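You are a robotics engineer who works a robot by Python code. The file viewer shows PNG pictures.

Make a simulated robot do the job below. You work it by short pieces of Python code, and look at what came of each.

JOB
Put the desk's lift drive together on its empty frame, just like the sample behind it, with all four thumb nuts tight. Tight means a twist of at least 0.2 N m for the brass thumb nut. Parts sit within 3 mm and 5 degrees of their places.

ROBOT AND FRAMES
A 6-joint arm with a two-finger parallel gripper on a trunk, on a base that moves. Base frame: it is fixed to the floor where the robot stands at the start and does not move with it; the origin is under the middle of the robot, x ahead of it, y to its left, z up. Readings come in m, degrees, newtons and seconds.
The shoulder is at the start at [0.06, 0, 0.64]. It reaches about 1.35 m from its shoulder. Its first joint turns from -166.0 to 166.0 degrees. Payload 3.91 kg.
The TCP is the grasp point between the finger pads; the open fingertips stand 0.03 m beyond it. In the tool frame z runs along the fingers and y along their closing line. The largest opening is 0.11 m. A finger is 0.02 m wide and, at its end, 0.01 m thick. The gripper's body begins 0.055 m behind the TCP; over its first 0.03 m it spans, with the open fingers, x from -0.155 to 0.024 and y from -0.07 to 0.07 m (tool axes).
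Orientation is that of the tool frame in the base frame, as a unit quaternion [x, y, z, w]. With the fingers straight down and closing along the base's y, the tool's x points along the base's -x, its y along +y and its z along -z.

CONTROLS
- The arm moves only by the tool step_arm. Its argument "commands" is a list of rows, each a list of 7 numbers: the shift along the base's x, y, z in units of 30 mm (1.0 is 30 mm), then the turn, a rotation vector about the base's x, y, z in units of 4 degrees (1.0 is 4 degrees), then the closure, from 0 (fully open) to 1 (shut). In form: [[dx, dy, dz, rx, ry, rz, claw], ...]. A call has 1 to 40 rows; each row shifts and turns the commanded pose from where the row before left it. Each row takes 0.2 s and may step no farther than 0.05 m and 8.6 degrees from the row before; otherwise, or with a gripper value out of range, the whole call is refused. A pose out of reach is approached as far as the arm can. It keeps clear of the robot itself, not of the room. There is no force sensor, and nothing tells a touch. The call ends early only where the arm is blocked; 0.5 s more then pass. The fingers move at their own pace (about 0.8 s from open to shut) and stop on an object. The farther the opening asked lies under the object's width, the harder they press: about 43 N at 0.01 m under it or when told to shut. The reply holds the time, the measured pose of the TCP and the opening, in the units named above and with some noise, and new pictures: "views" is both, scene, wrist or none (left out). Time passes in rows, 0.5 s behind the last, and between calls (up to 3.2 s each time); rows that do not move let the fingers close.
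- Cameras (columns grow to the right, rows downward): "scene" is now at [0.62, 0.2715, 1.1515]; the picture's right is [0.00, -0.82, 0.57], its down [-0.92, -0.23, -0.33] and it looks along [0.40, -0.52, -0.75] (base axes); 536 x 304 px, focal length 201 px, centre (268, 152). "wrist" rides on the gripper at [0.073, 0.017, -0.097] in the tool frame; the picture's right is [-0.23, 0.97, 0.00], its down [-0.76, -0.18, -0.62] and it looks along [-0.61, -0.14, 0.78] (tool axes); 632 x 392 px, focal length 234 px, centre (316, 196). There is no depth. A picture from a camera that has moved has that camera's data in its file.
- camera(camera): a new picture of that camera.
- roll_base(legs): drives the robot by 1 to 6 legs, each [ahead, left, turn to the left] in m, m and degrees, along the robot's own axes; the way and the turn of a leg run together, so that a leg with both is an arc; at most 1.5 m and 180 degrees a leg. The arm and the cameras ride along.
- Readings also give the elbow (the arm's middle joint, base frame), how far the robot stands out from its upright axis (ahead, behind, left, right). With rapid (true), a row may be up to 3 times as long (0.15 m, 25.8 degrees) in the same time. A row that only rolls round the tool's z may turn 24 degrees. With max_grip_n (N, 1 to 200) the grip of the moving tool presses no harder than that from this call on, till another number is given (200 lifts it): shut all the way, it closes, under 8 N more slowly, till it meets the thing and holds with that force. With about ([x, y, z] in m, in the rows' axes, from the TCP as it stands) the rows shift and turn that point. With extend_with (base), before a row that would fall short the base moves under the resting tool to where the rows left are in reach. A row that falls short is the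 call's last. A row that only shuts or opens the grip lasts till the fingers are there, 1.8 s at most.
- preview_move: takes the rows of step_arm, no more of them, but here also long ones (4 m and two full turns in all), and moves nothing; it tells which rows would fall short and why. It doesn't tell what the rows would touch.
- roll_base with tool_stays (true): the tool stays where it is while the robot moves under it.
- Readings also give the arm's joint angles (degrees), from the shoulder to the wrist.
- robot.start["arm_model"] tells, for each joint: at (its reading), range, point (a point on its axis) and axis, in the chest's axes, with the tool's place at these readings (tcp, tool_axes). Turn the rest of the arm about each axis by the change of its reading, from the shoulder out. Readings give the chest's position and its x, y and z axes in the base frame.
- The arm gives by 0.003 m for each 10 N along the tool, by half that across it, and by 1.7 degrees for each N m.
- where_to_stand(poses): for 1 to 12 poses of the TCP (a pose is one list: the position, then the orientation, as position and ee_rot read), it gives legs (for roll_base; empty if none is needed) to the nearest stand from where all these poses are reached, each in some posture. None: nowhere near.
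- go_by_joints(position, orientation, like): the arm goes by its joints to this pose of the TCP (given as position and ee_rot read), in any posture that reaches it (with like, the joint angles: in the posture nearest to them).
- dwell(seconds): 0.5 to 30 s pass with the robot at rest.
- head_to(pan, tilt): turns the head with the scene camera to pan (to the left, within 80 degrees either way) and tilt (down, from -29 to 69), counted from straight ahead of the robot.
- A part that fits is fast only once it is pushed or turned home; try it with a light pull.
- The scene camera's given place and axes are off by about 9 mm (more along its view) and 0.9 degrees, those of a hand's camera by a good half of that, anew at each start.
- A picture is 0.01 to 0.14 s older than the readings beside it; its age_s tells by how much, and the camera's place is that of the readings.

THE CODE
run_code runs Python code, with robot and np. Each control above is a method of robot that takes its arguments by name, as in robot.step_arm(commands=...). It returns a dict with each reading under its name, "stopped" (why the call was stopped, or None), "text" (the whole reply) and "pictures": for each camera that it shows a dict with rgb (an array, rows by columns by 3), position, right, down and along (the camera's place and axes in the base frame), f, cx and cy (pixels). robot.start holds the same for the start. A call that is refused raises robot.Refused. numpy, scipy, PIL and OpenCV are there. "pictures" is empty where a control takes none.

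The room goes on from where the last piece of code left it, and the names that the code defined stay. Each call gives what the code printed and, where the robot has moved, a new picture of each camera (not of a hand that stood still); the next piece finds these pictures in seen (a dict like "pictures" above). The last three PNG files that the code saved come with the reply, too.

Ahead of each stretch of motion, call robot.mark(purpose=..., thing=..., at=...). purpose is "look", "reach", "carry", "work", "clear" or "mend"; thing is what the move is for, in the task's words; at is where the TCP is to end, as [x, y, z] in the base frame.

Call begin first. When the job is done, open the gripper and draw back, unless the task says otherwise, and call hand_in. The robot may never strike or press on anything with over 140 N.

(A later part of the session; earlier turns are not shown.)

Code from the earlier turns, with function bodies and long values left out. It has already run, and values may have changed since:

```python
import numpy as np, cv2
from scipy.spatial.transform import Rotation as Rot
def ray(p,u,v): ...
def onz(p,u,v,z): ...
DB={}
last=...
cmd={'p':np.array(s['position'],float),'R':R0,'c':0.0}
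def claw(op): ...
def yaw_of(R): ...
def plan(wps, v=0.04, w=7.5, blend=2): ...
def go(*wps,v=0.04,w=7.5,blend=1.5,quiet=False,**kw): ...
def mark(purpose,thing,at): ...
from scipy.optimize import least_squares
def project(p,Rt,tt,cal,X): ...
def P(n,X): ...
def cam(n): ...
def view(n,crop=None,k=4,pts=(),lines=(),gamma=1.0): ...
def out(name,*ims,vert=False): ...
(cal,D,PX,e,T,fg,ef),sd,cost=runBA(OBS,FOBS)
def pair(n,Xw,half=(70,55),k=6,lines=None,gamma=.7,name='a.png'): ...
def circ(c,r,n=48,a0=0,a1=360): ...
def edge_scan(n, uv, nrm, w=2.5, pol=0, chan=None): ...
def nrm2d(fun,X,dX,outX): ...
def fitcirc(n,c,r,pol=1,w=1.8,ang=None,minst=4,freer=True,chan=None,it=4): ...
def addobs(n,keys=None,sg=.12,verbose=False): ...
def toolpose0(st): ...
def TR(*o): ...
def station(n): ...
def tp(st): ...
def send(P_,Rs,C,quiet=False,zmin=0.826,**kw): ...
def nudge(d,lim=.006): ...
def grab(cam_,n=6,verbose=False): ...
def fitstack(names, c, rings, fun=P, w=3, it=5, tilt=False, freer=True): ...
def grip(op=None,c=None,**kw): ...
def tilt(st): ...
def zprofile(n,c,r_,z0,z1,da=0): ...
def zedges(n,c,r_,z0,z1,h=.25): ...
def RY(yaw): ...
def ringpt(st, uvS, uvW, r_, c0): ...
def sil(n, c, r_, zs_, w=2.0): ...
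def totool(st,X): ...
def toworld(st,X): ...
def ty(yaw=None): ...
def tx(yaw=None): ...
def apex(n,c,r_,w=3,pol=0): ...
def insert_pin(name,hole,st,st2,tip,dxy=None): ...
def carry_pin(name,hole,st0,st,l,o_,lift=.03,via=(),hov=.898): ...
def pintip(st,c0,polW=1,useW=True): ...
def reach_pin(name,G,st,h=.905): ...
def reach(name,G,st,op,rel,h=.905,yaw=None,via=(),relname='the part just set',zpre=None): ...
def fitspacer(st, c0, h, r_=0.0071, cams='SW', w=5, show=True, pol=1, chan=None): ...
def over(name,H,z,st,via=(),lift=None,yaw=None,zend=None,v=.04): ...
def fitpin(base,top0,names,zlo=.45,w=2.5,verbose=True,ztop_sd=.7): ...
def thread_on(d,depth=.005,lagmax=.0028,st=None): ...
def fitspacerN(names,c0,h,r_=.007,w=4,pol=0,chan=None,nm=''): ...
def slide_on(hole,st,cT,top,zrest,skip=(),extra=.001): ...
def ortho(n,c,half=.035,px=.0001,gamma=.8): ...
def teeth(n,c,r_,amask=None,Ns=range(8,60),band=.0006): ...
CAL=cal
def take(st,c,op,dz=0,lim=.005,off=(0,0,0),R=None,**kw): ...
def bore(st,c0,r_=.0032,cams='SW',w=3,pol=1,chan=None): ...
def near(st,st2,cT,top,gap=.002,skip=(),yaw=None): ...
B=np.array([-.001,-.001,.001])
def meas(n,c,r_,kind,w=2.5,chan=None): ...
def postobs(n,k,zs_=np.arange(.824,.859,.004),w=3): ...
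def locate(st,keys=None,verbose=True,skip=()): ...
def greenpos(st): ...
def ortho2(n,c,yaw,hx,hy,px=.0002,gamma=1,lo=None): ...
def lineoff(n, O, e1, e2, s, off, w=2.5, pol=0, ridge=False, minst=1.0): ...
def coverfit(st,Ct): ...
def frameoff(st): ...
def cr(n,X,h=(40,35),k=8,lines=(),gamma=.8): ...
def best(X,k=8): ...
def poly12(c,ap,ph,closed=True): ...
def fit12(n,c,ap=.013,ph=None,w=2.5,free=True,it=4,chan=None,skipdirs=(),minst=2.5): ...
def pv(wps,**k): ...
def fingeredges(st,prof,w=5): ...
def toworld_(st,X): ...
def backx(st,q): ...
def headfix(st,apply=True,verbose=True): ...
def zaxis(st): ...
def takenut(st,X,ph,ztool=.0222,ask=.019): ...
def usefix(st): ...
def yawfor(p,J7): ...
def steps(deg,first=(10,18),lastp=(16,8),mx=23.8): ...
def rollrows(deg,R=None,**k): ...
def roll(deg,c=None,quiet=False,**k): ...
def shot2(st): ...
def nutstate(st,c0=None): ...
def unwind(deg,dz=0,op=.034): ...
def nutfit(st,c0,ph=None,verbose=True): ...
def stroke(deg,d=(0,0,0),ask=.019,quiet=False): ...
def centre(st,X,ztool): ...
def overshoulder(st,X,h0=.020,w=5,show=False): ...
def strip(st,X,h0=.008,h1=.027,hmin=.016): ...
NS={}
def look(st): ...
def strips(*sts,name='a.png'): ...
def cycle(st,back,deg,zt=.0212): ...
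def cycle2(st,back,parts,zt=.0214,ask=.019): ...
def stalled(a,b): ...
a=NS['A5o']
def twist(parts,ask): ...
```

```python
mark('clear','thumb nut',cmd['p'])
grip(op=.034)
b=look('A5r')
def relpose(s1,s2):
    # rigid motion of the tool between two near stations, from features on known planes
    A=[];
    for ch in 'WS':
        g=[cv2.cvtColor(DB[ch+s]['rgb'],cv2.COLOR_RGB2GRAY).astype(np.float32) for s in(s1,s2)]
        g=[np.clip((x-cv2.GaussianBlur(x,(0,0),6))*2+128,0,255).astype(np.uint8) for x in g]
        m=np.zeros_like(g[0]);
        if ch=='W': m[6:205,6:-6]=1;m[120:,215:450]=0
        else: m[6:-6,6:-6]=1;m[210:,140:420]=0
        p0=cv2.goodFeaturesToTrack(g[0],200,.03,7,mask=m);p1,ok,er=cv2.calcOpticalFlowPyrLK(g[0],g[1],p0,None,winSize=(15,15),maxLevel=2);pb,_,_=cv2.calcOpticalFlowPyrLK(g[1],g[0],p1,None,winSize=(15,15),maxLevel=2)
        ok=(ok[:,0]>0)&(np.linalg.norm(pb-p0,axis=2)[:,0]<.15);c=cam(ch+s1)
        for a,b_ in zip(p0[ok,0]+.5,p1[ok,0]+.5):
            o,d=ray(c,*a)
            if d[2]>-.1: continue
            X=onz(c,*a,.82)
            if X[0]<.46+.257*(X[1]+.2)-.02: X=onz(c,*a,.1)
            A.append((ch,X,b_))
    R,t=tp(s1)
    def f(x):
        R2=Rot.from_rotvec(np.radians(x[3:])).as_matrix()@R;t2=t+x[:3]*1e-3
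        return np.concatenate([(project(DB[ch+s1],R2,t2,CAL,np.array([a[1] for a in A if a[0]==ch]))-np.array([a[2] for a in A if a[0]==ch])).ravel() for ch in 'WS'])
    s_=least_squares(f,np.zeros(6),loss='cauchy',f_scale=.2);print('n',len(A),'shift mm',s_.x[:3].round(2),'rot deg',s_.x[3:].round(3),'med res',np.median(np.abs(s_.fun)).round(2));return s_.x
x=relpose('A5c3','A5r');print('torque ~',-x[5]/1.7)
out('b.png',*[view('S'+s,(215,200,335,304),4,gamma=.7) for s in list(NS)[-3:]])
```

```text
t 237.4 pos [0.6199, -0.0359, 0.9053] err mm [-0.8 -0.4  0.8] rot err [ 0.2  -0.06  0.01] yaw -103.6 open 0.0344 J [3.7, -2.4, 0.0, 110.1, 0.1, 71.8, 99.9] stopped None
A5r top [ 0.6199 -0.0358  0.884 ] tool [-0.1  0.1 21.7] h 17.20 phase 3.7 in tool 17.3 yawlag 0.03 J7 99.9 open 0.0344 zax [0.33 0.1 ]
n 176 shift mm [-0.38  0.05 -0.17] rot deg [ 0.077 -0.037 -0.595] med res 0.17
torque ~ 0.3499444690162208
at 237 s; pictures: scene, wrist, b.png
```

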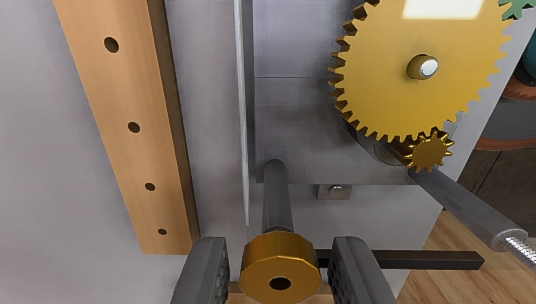

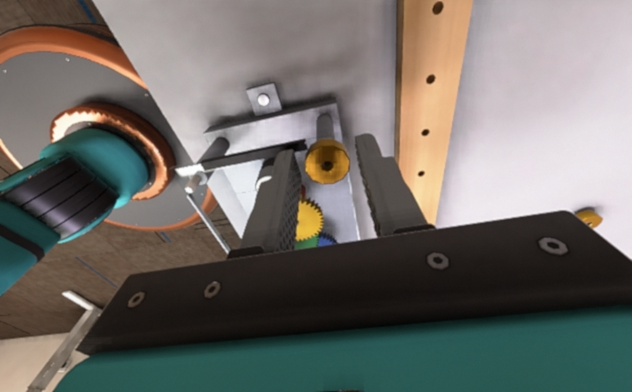

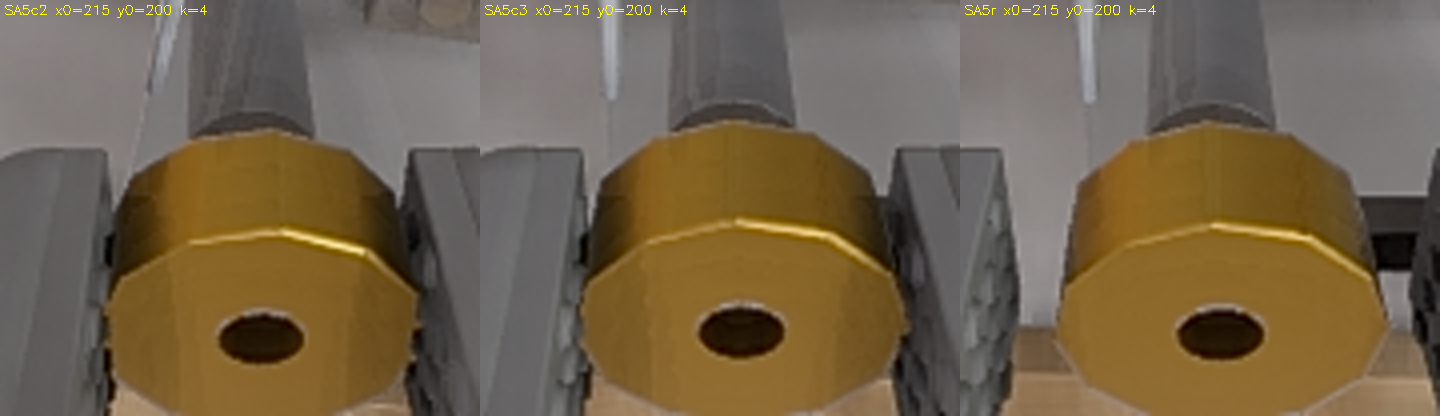

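```python
def yawpath(y0,y1,pts,fr,**k):
    # waypoints with unwrapped yaw; pts: list of positions, fr: share of the turn done at each
    return [dict(p=p,yaw=y0+(y1-y0)*f,**k) for p,f in zip(pts,fr)]
nutB=np.array([.8312,-.2744,.8117]);p0=cmd['p'].copy();y0=yaw_of(cmd['R']);G=np.r_[nutB[:2],.849]
a_=np.array([p0[0],p0[1],.934]);b_=np.r_[(G-B)[:2],.905]
wps=[dict(p=a_,yaw=y0+17,v=.02),dict(p=a_+(b_-a_)*[.5,.5,.1],yaw=y0+105,op=.042),dict(p=b_,yaw=66),dict(p=G-B,yaw=80,v=.022)]
pv(wps,w=8.4)
P_,Rs,C=plan(wps,.04,8.4,1.5);print([ (round(float((p+R.apply([-.155,0,0]))[0]),3),round(float(p[2]),3)) for p,R in zip(P_,Rs)])
mark('reach','thumb nut',G)
go(*wps,w=8.4)
shot2('nB1');X,ph=nutfit('nB1',nutB);print(X,totool('nB1',X),zaxis('nB1'))
pair('nB1',X,lines=[poly12(X,.0125,ph),circ(X,.0033)])
```

```text
25 rows
every row is in reach
[(0.592, 0.909), (0.611, 0.922), (0.635, 0.932), (0.665, 0.934), (0.696, 0.933), (0.726, 0.933), (0.754, 0.933), (0.781, 0.933), (0.805, 0.932), (0.826, 0.932), (0.845, 0.932), (0.861, 0.932), (0.874, 0.931), (0.886, 0.93), (0.896, 0.927), (0.903, 0.923), (0.907, 0.92), (0.909, 0.917), (0.908, 0.914), (0.904, 0.91), (0.899, 0.907), (0.89, 0.896), (0.877, 0.875), (0.864, 0.856), (0.859, 0.848)]
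t 242.9 pos [0.8319, -0.2734, 0.8482] err mm [-0.3  0.   0.2] rot err [-0.1   0.13  0.02] yaw 80.0 open 0.0426 J [19.5, 23.1, 0.0, 83.1, -0.2, 73.4, -99.5] stopped None
headfix nB1 [-0.7  -0.06] dop 0.08 n 24 28
S12 [0.2 0.1 0. ] 12.49 ph 2.8 43 bore r 3.25 3.09 res [[-0.4, -0.0], [-0.3, 0.1]]
[ 0.831  -0.2739  0.8116] [0.0003 0.0011 0.0375] [ 0.12 -0.18]
at 243 s; pictures: scene, wrist, a.png
```

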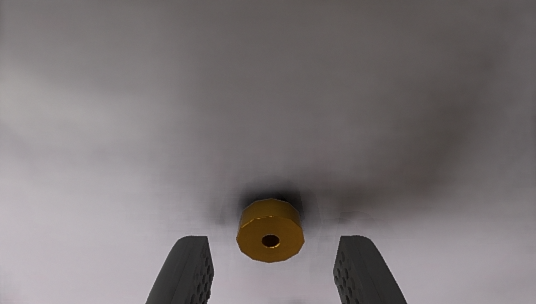

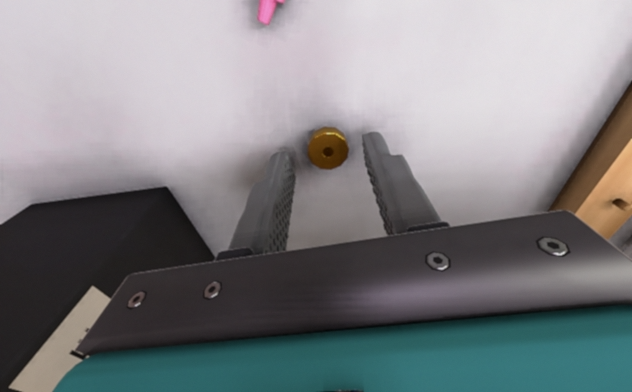

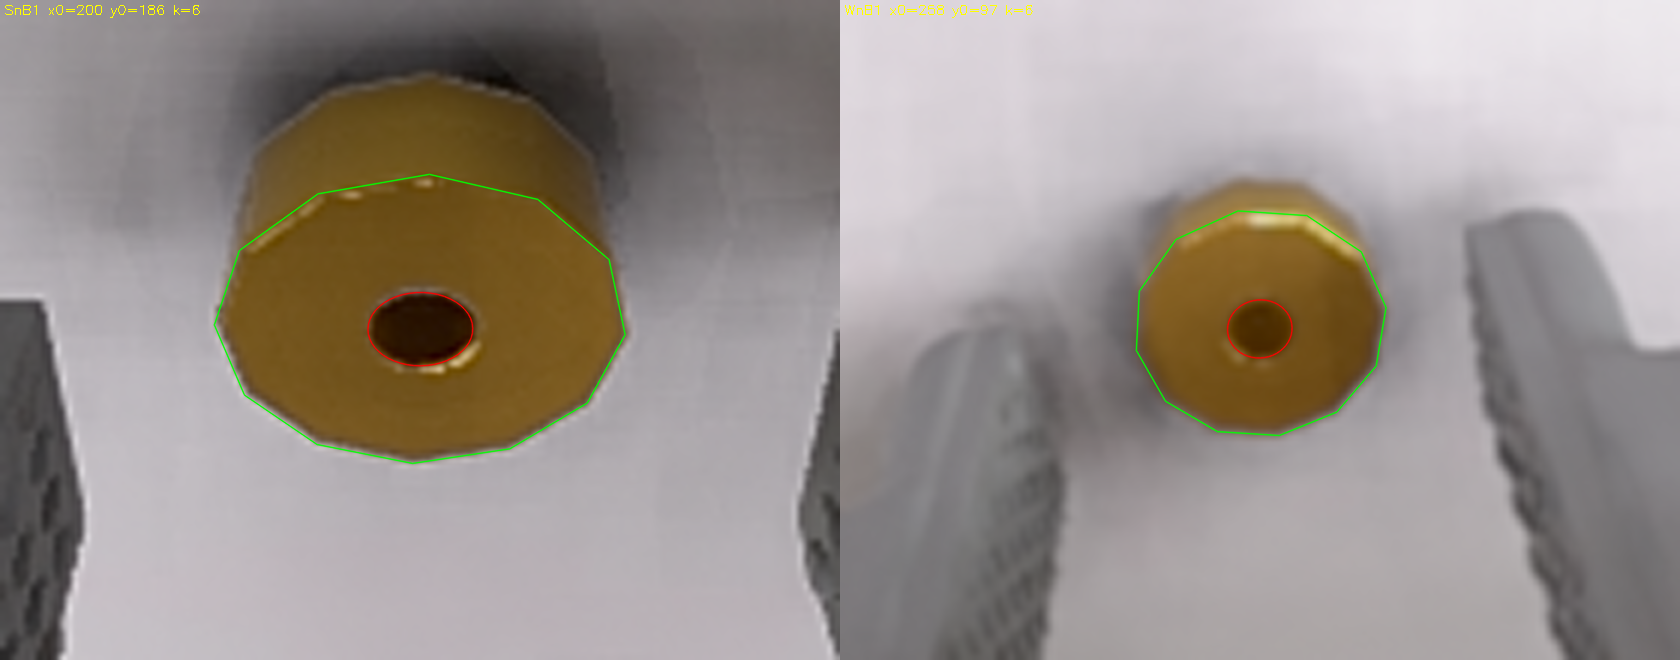

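```python
def takenut(st,X,ph,ztool=.0222,ask=.019,opn=(.038,.034)):
    R,t=tp(st);d=X-(t+R@[0,0,ztool]);assert -.024<d[2]<-.005,d
    y=yaw_of(Rot.from_matrix(R));dy=(ph-6.8-y+7.5)%15-7.5;print('move mm',(d*1e3).round(1),'dyaw',round(dy,1))
    p0=cmd['p'].copy();p1=nudge(d,.008);Ra=cmd['R'];R1=Rot.from_euler('z',dy,degrees=True)*Ra;Rh=Rot.from_euler('z',dy*.6,degrees=True)*Ra
    P_=[p0+d*[.7,.7,.3],p0+d*[1,1,.7],p1,p1,p1];C=[cmd['c'],claw(opn[0]),claw(opn[1]),claw(.028),claw(ask)]
    send(P_,[Rh]+[R1]*4,C);assert .022<last['opening']<.027,last['opening']
def held(st):
    X,ph=nutfit(st,toworld(st,np.array([0,0,.0222])));y=yaw_of(Rot.from_matrix(tp(st)[0]));T=totool(st,X);print(st,'nut in tool',(T*1e3).round(2),'phase in tool %.1f'%((ph-y)%30),'open',DB['W'+st]['open'],'zax',zaxis(st));return T,X,ph
def showstud(st,H,X=None,ph=0):
    top=np.r_[H[:2],.880];pair(st,top,lines=[circ(top,.002),circ(top-[0,0,.014],.006),circ(np.r_[H[:2],.8145],.006)]+([poly12(X,.0125,ph)] if X is not None else []))
mark('reach','thumb nut',[X[0],X[1],X[2]+.0222])
takenut('nB1',X,ph)
shot2('nB2');nT,_,_=held('nB2');assert np.abs(nT[:2]).max()<.002 and .019<nT[2]<.025
H=PX['postBR'];zh=.9305
mark('carry','thumb nut',[H[0],H[1],.911]);p0=cmd['p'].copy();y0=yaw_of(cmd['R'])
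go(dict(p=p0+[0,0,.012],v=.012),dict(p=p0+[-.02,0,.06],yaw=y0+6,v=.03),dict(p=[H[0]+.10,H[1]-.01,zh+.002],yaw=y0+32,v=.04),dict(p=[H[0],H[1],zh],yaw=yawfor(H,-165),v=.03))
shot2('nB3');locate('nB3');nT,X3,ph3=held('nB3');showstud('nB3',H,X3,ph3)
```

```text
move mm [ -1.1  -0.2 -15.3] dyaw 5.9
t 244.7 pos [0.83, -0.2752, 0.8335] err mm [-1.1 -1.6  0.8] rot err [0.04 0.12 0.08] yaw 86.0 open 0.0248 J [19.7, 23.2, 0.0, 84.6, 0.1, 71.6, -105.8] stopped None
wrist [0.039 0.006 0.046 0.009 0.006 0.007 0.   ] [1, 3, 4, 5, 6] [[0.8074, -0.3447, 0.931], [0.8074, -0.3447, 0.931]]
headfix nB2 [-0.33 -0.15] dop 0.51 n 13 22
S12 [-0.   0.3  0. ] 12.57 ph 0.7 28 bore r 3.28 3.08 res [[-0.2, -0.0], [-0.1, 0.0]]
nB2 nut in tool [-0.11  0.   22.2 ] phase in tool 4.7 open 0.0248 zax [0.32 0.  ]
t 247.7 pos [0.5651, -0.2471, 0.9292] err mm [-1.3 -2.3 -1.3] rot err [-0.22  0.15  0.19] yaw 139.4 open 0.0248 J [26.0, -2.7, 0.0, 107.8, -0.2, 74.5, -165.4] stopped None
headfix nB3 [ 1.76 -1.84] dop 0.2 n 14 20
locate nB3 shift [-0.48  0.12 -0.18  0.29  0.01  0.29] {'SpostFR': [0.0, 0.3], 'SpostBR': [0.4, -0.3], 'WpostBL': [-0.0, 0.1], 'WpostBR': [0.3, 0.1]} {'SBR': 0.18, 'WBR': 0.42} pos [ 0.565  -0.246   0.9295] bias [-1.3 -1.3 -1. ]
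S12 [-0.3  0.4  0. ] 12.65 ph 24.6 29 bore r 3.3 3.26 res [[-0.6, -0.1], [-0.3, 0.1]]
nB3 nut in tool [ 0.06  0.1  22.11] phase in tool 5.2 open 0.0248 zax [ 0.14 -0.27]
at 248 s; pictures: scene, wrist, a.png
```

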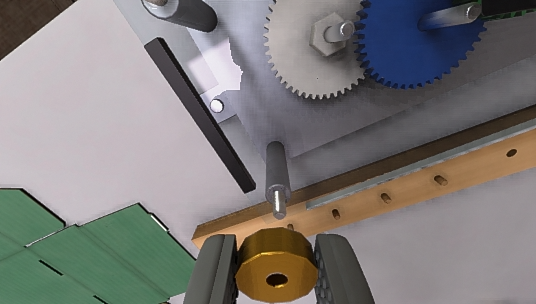

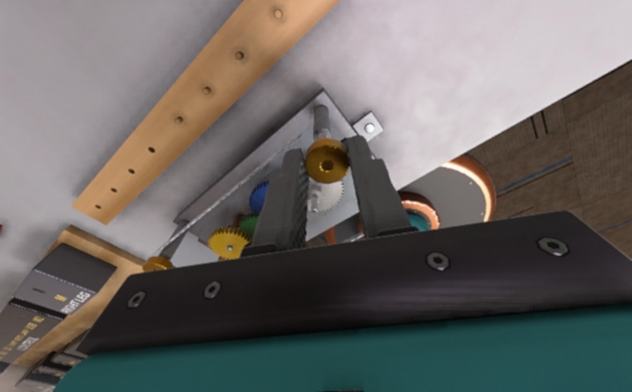

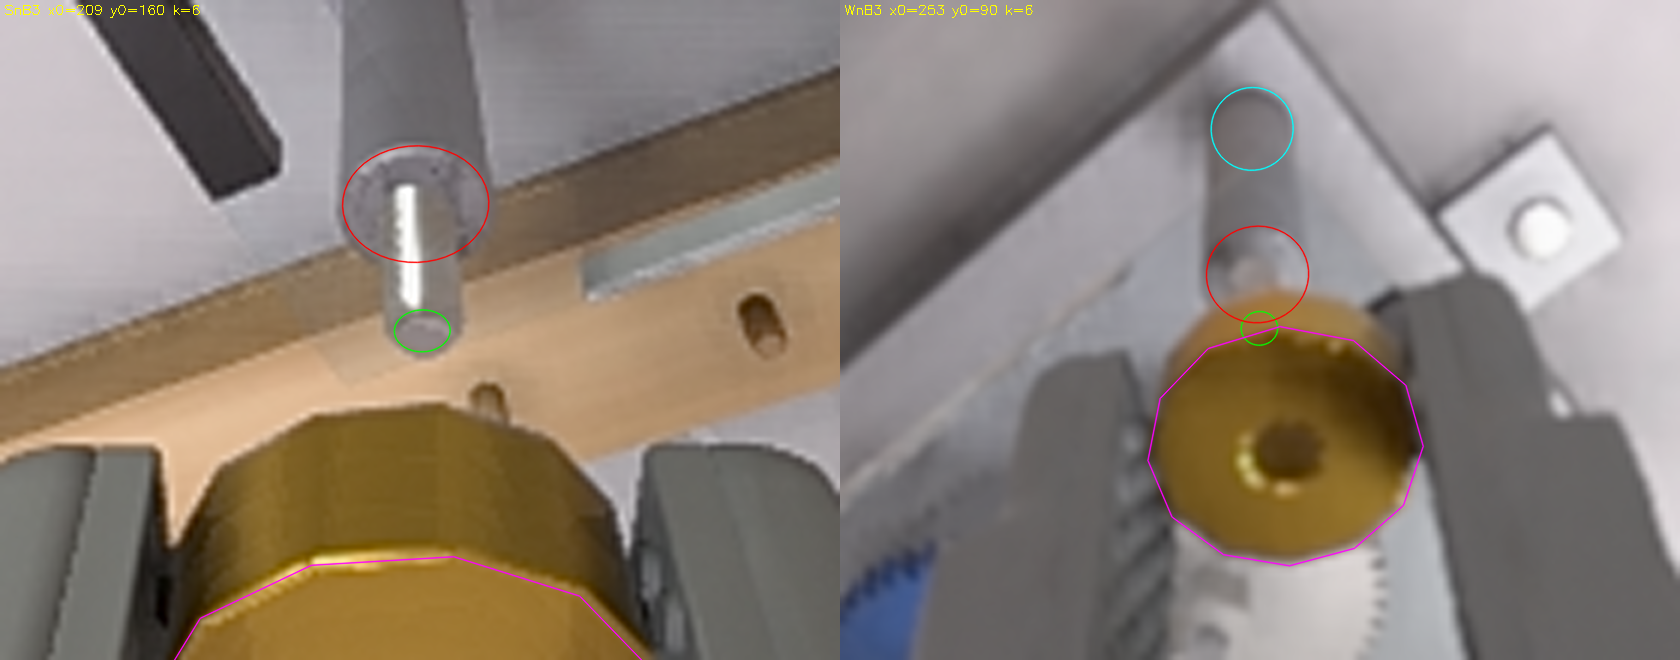

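```python
def seton(st,H,nT,press=.0035):
    d=np.r_[H[:2],.8879]-toworld(st,nT+[0,0,.009]);d[2]=.8879-toworld(st,nT)[2];print('move',(d*1e3).round(1));p1=nudge(d)
    go(dict(p=p1+[0,0,.009],v=.008),dict(p=p1+[0,0,-press],v=.003),blend=1)
seton('nB3',H,nT)
a=look('B0');locate('B0');print(toworld('B0',a['tool']));strips('B0')
```

```text
move [  1.3   1.6 -19.5]
t 249.3 pos [0.5654, -0.245, 0.9107] err mm [-2.2 -1.8  3.2] rot err [-0.22  0.15  0.19] yaw 139.4 open 0.0246 J [25.8, -2.3, 0.0, 109.5, -0.2, 72.4, -165.1] stopped None
B0 top [ 0.5664 -0.245   0.8879] tool [ 0.2  0.2 22.3] h 20.72 phase 25.5 in tool 6.2 yawlag 0.17 J7 -165.1 open 0.0246 zax [ 0.16 -0.26]
locate B0 shift [ 0.21  0.24 -0.48  0.21 -0.19 -0.09] {'SpostFR': [-0.1, 0.2], 'SpostBR': [0.4, -0.4], 'WpostBL': [-0.1, -0.1]} {'SBR': 0.19, 'WBL': -0.02, 'WBR': 0.41} pos [ 0.5665 -0.2444  0.9097] bias [-1.2 -1.2  2.2]
[ 0.5666 -0.2448  0.8874]
at 249 s; pictures: scene, wrist, a.png
```

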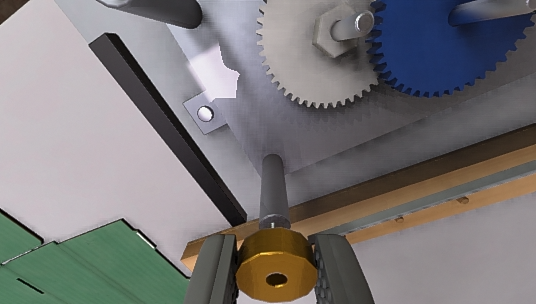

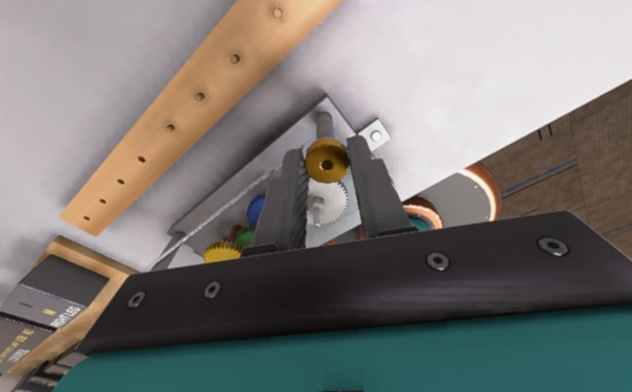

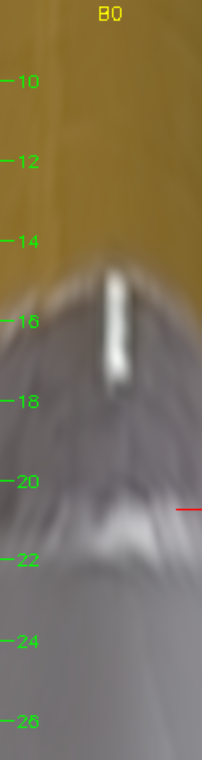

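```python
def firststroke(deg,d):
    p=nudge(d,.003);R=cmd['R'];Rs=[R*Rot.from_euler('z',a,degrees=True) for a in np.cumsum(steps(deg,first=(6,8,12,16,20),lastp=(12,)))]
    return send([p]*len(Rs),Rs,[cmd['c']]*len(Rs))
mark('work','thumb nut',[H[0],H[1],.9065])
firststroke(328,[-.001,-.001,0])
b=look('B1c');print('sank',(a['h']-b['h'])*1e3);strips('B0','B1c')
```

```text
t 253.2 pos [0.5664, -0.2451, 0.908] err mm [-0.2 -0.9  0.5] rot err [-0.17  0.07  0.31] yaw 171.5 open 0.0233 J [25.8, -2.3, 0.0, 109.6, -0.1, 72.2, 162.7] stopped None
wrist [0.016 0.014 0.009 0.034 0.008 0.011 0.   ] [1, 2, 4, 5, 6] [[0.6357, -0.2706, 1.0058], [0.6357, -0.2706, 1.0058]]
B1c top [ 0.5668 -0.2445  0.8871] tool [ 0.3  0.2 21.5] h 20.16 phase 14.7 in tool 23.2 yawlag 0.29 J7 162.7 open 0.0233 zax [ 0.21 -0.19]
sank 0.5600000000000015
at 253 s; pictures: scene, wrist, a.png
```

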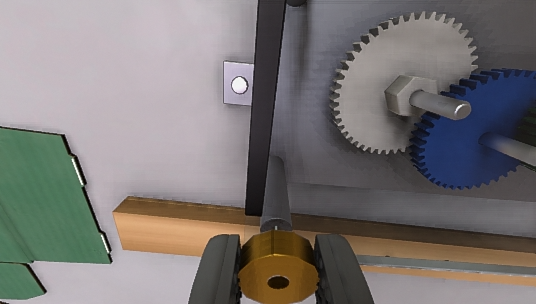

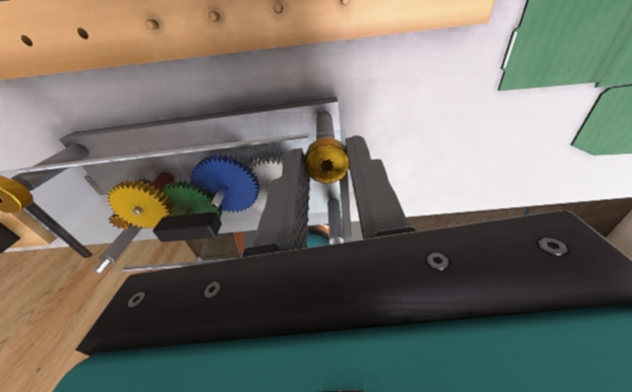

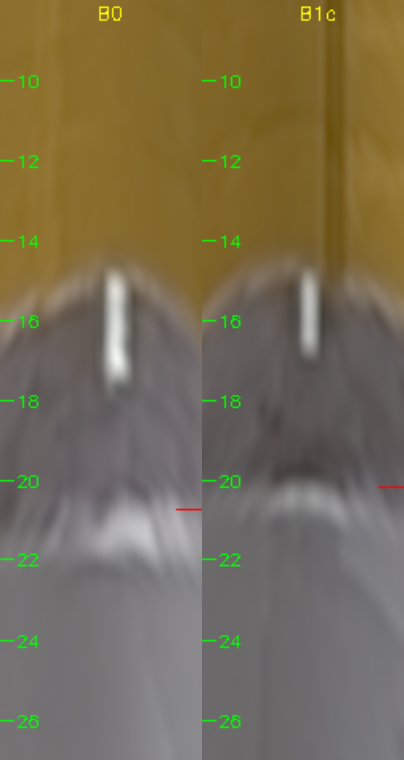

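```python
def cycle(st,back,deg,zt=.0214):
    if back: unwind(back)
    a=look(st+'o');d=centre(st+'o',a['X'],zt);d[:2]*=(np.linalg.norm(d[:2])>.0008)*.6;d[2]=np.clip(d[2],-.0015,0);print('  shift',(d*1e3).round(1))
    stroke(deg,d,quiet=True);b=look(st+'c');sl=(b['pt']-a['pt']+15)%30-15;print('  slip %.1f sank %.2f'%(sl,(a['h']-b['h'])*1e3));return stalled(a,b)
for k in (2,3,4):
    if cycle('B%d'%k,315,315): print('stalled');break
strips(*[s for s in NS if s[0]=='B'])
```

```text
t 257.2 pos [0.5664, -0.2438, 0.9087] err mm [-0.2  0.4  1.2] rot err [ 0.13  0.13 -0.05] yaw 126.2 open 0.0344 J [25.8, -2.3, 0.0, 109.7, 0.1, 72.2, -152.0] stopped None
B2o top [ 0.5666 -0.2448  0.8878] tool [ 1.   0.8 20.9] h 19.80 phase 14.0 in tool 7.9 yawlag -0.05 J7 -152.0 open 0.0344 zax [0.19 0.02]
  shift [-0.  -0.8  0. ]
wrist [0.007 0.011 0.01  0.02  0.007 0.009 0.   ] [1, 2, 4, 5, 6] [[0.6341, -0.2716, 1.0047], [0.6341, -0.2716, 1.0047]]
B2c top [ 0.5663 -0.2447  0.8863] tool [ 0.5  0.2 21.4] h 19.40 phase 28.9 in tool 7.7 yawlag 0.04 J7 163.0 open 0.0233 zax [ 0.17 -0.32]
  slip -0.2 sank 0.40
t 265.7 pos [0.5667, -0.2458, 0.9079] err mm [ 0.1 -0.8  0.4] rot err [-0.18  0.03  0.31] yaw 126.5 open 0.0342 J [25.9, -2.3, 0.0, 109.8, -0.1, 72.0, -152.5] stopped None
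B3o top [ 0.5669 -0.2448  0.8867] tool [-0.6 -0.9 21.2] h 19.32 phase 28.9 in tool 22.4 yawlag 0.31 J7 -152.5 open 0.0342 zax [ 0.3  -0.26]
  shift [0.2 0.6 0. ]
wrist [0.009 0.008 0.008 0.01  0.016 0.008 0.   ] [1, 2, 3, 5, 6] [[0.6353, -0.2714, 1.0038], [0.6353, -0.2714, 1.0038]]
B3c top [ 0.5662 -0.2447  0.8853] tool [ 0.2  0.  21.9] h 18.40 phase 12.6 in tool 21.5 yawlag -0.09 J7 163.2 open 0.0236 zax [ 0.06 -0.32]
  slip -0.9 sank 0.92
t 274.1 pos [0.5658, -0.2454, 0.9071] err mm [-1.  -1.  -0.4] rot err [-0.08 -0.03  0.05] yaw 126.3 open 0.0345 J [25.9, -2.3, 0.0, 109.7, 0.1, 72.1, -152.1] stopped None
wrist [0.009 0.01  0.008 0.019 0.007 0.007 0.   ] [1, 2, 4, 5, 6] [[0.595, -0.3128, 1.0045], [0.595, -0.3128, 1.0045]]
B4o top [ 0.5667 -0.2451  0.8854] tool [ 0.6  0.2 22.2] h 18.44 phase 13.1 in tool 6.9 yawlag -0.03 J7 -152.1 open 0.0345 zax [ 0.29 -0.03]
  shift [ 0.  -0.  -0.8]
wrist [0.013 0.02  0.02  0.015 0.035 0.015 0.   ] [1, 2, 3, 5, 6] [[0.636, -0.2718, 1.0029], [0.636, -0.2718, 1.0029]]
B4c top [ 0.5672 -0.2451  0.8845] tool [ 0.5  0.3 21.9] h 17.56 phase 27.0 in tool 5.8 yawlag -0.02 J7 163.1 open 0.0233 zax [ 0.15 -0.33]
  slip -1.1 sank 0.88
at 279 s; pictures: scene, wrist, a.png
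```

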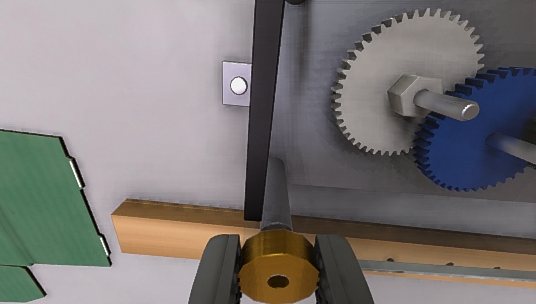

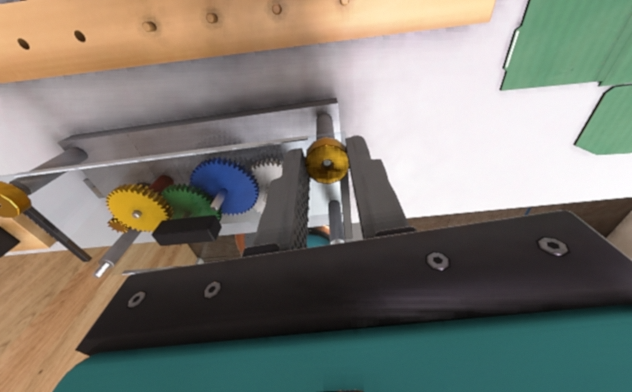

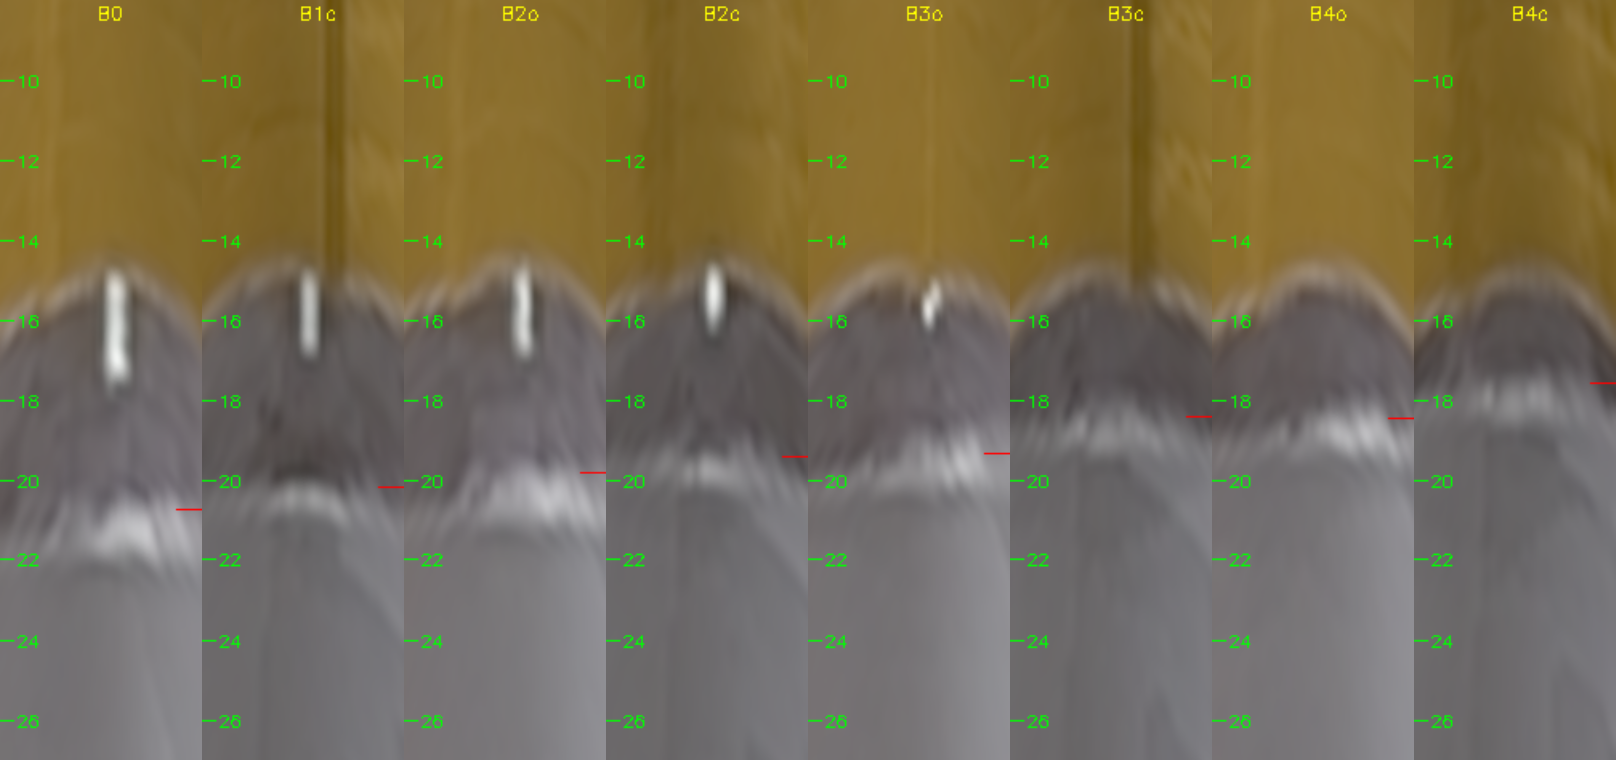

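```python
def laststroke(st,deg=212,ask=.0155,back=315):
    if back: unwind(back)
    a=look(st+'o');d=centre(st+'o',a['X'],.0220);d[:2]*=(np.linalg.norm(d[:2])>.0008)*.6;d[2]=np.clip(d[2],-.0015,0);print('  shift',(d*1e3).round(1))
    p=nudge(d,.004);R=cmd['R'];Rs=rollrows(deg,first=(14,),lastp=(16,10,7,5));send([p]*(len(Rs)+2),[R,R]+Rs,[claw(.03)]+[claw(ask)]*(len(Rs)+1),quiet=True)
    b=look(st+'c');print('  slip %.1f'%((b['pt']-a['pt']+5)%30-5));return a,b
a,b=laststroke('B5')
out('b.png',*[view('S'+s,(215,200,335,304),4,gamma=.7) for s in list(NS)[-3:]])
```

```text
t 282.8 pos [0.5659, -0.2444, 0.9081] err mm [-0.9 -0.   1.3] rot err [-0.08 -0.03  0.31] yaw 126.5 open 0.0339 J [25.8, -2.3, 0.0, 109.8, 0.0, 72.1, -152.3] stopped None
wrist [0.008 0.014 0.01  0.009 0.008 0.009 0.   ] [2, 3, 4, 5, 6] [[0.5946, -0.3119, 1.0052], [0.5946, -0.3119, 1.0052]]
B5o top [ 0.5665 -0.2451  0.8847] tool [ 1.2  0.5 23.4] h 17.68 phase 29.2 in tool 22.7 yawlag 0.27 J7 -152.3 open 0.0339 zax [ 0.31 -0.17]
  shift [ 0.2 -0.8 -1.3]
wrist [0.074 0.062 0.067 0.027 0.026 0.064 0.   ] [3, 4, 6] [[0.5753, -0.171, 1.0059], [0.5753, -0.171, 1.0059]]
B5c top [ 0.5664 -0.2451  0.8845] tool [ 0.1 -0.  23.5] h 17.28 phase 1.2 in tool 26.0 yawlag 0.95 J7 58.7 open 0.0235 zax [0.34 0.22]
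  slip 3.3
at 286 s; pictures: scene, wrist, b.png
```

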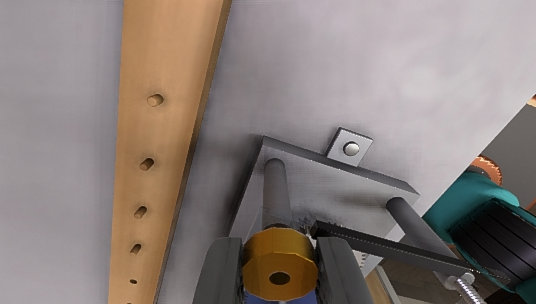

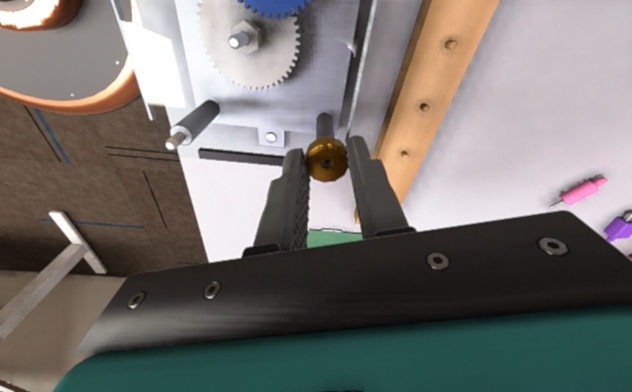

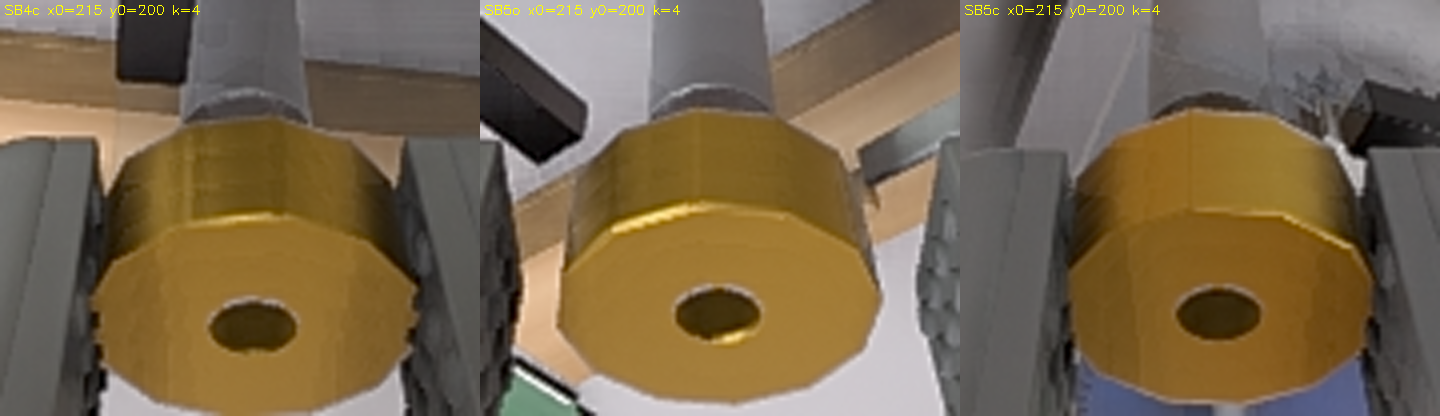

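```python
def letgo(st):
    mark('clear','thumb nut',cmd['p']);grip(op=.034,quiet=True);look(st+'r');x=relpose(st+'c',st+'r');print('torque ~ %.2f'%(-x[5]/1.7))
letgo('B5')
out('a.png',view('Wk1',(190,290,330,392),9,pts=[P('Wk1',np.array([[.986,.1997,.8117],[.9972,.2762,.8117]]))]))
out('b.png',view('S0',(60,0,300,120),5.5,pts=[P('S0',np.array([[.986,.1997,.8117],[.9972,.2762,.8117]]))]))
for X_ in ([.986,.1997,.8117],[.9972,.2762,.8117]): print(best(np.array(X_),14))
```

```text
wrist [0.02  0.03  0.03  0.051 0.02  0.107 0.   ] [1, 2, 3, 4, 6] [[0.5767, -0.1706, 1.0043], [0.5767, -0.1706, 1.0043]]
B5r top [ 0.5663 -0.2446  0.8839] tool [ 0.6  0.5 22.9] h 17.28 phase 29.3 in tool 25.2 yawlag -0.12 J7 59.7 open 0.0343 zax [0.29 0.28]
n 140 shift mm [-0.08  0.24 -0.61] rot deg [-0.463  0.094 -1.055] med res 0.33
torque ~ 0.62
[(0.311, 'Wk1', [244.0, 336.0]), (0.311, 'Wk2', [240.0, 336.0]), (0.313, 'Wk4', [393.0, 341.0]), (0.325, 'Wk3', [244.0, 322.0]), (0.345, 'Wz1', [343.0, 358.0]), (0.359, 'Ws1', [217.0, 327.0]), (0.361, 'Wf1', [266.0, 366.0]), (0.363, 'WA5c0', [533.0, 300.0]), (0.38, 'Wr1', [227.0, 338.0]), (0.396, 'S1', [210.0, 42.0]), (0.405, 'Wq1', [238.0, 346.0]), (0.414, 'Wm7', [175.0, 365.0]), (0.415, 'Wm6', [176.0, 363.0]), (0.416, 'Wm8', [176.0, 362.0])]
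[(0.337, 'Wk4', [434.0, 352.0]), (0.356, 'WA5c0', [587.0, 297.0]), (0.356, 'Wk1', [270.0, 356.0]), (0.357, 'Wk2', [267.0, 355.0]), (0.37, 'Wk3', [269.0, 343.0]), (0.395, 'S0', [169.0, 34.0]), (0.404, 'Ws1', [243.0, 345.0]), (0.425, 'Wr1', [251.0, 354.0]), (0.45, 'Wq1', [259.0, 361.0]), (0.473, 'Wm5', [206.0, 367.0]), (0.474, 'Wp1', [266.0, 370.0]), (0.487, 'Ws3', [218.0, 372.0]), (0.495, 'Wy8', [220.0, 364.0]), (0.498, 'Wy7', [220.0, 362.0])]
at 287 s; pictures: scene, wrist, a.png, b.png
```

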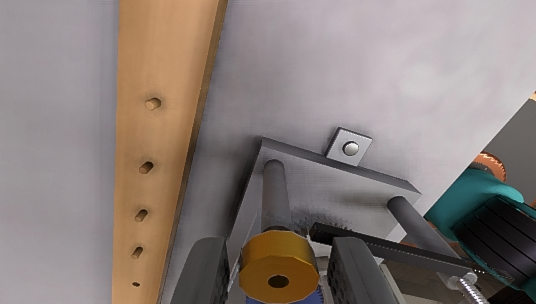

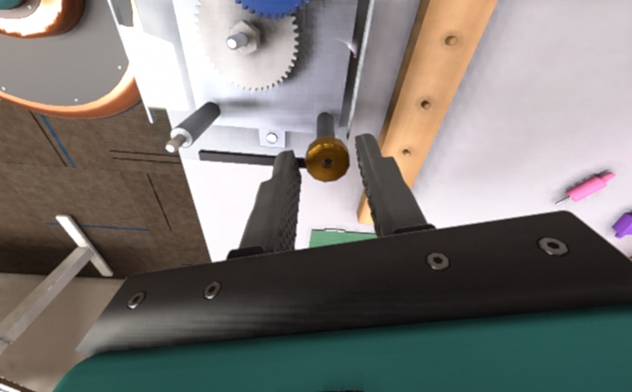

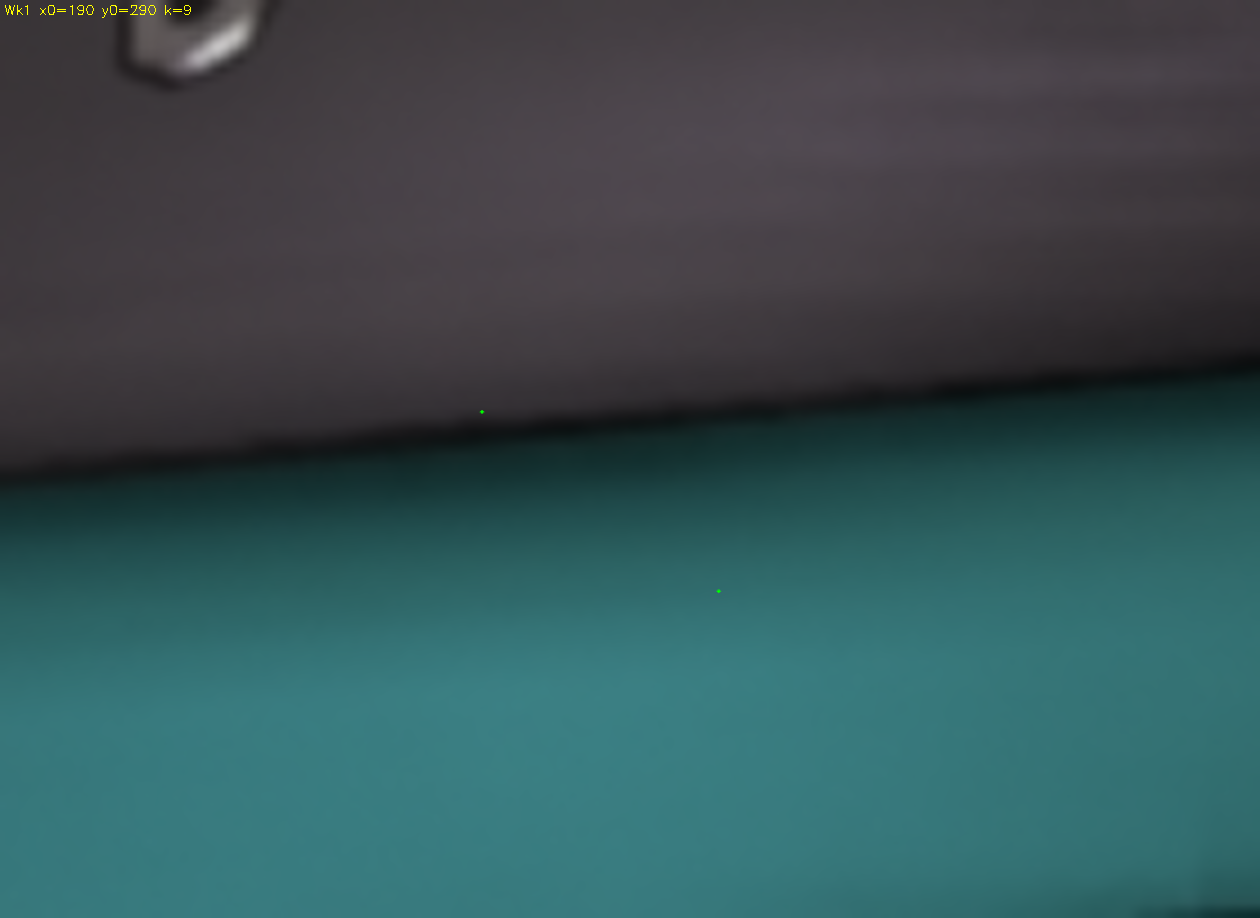

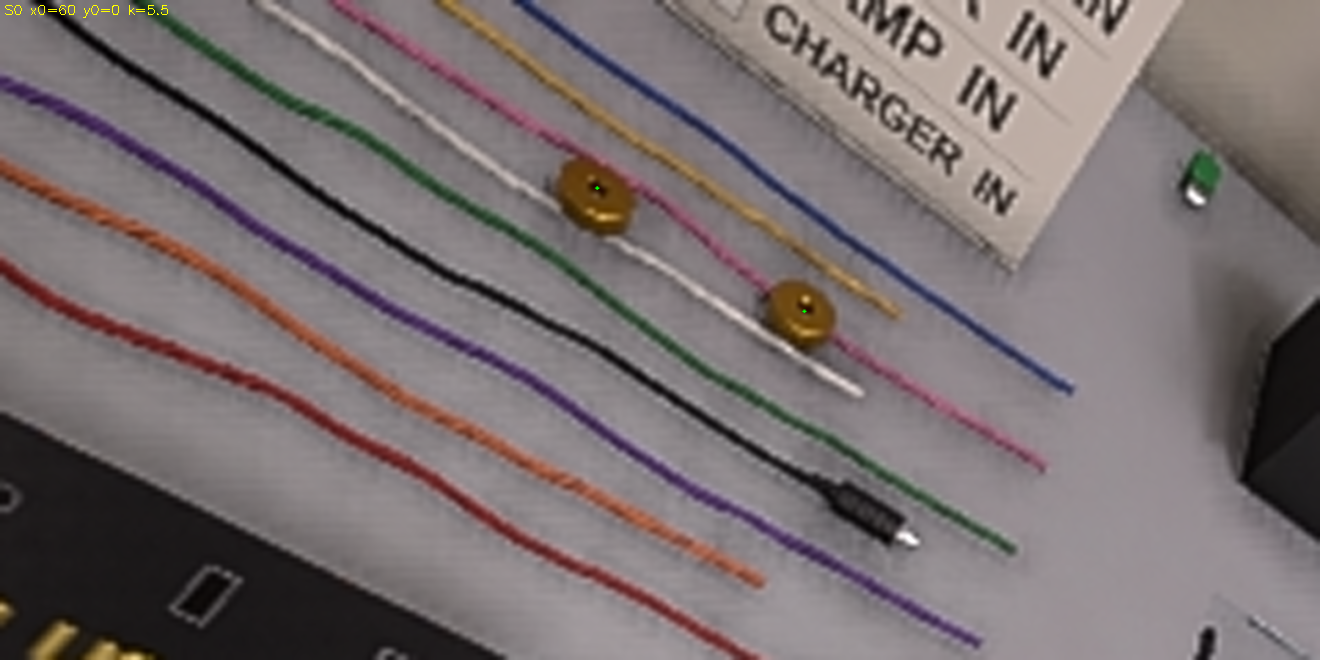

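```python
out('a.png',view('S0',k=2.5,gamma=.8),view('S1',k=2.5,gamma=.8),vert=True)
c_=np.array([.98,.22,.801])
out('b.png',ortho('S0',c_,.2,.0006),ortho('S1',c_,.2,.0006))
```

```text
at 287 s; pictures: a.png, b.png
```

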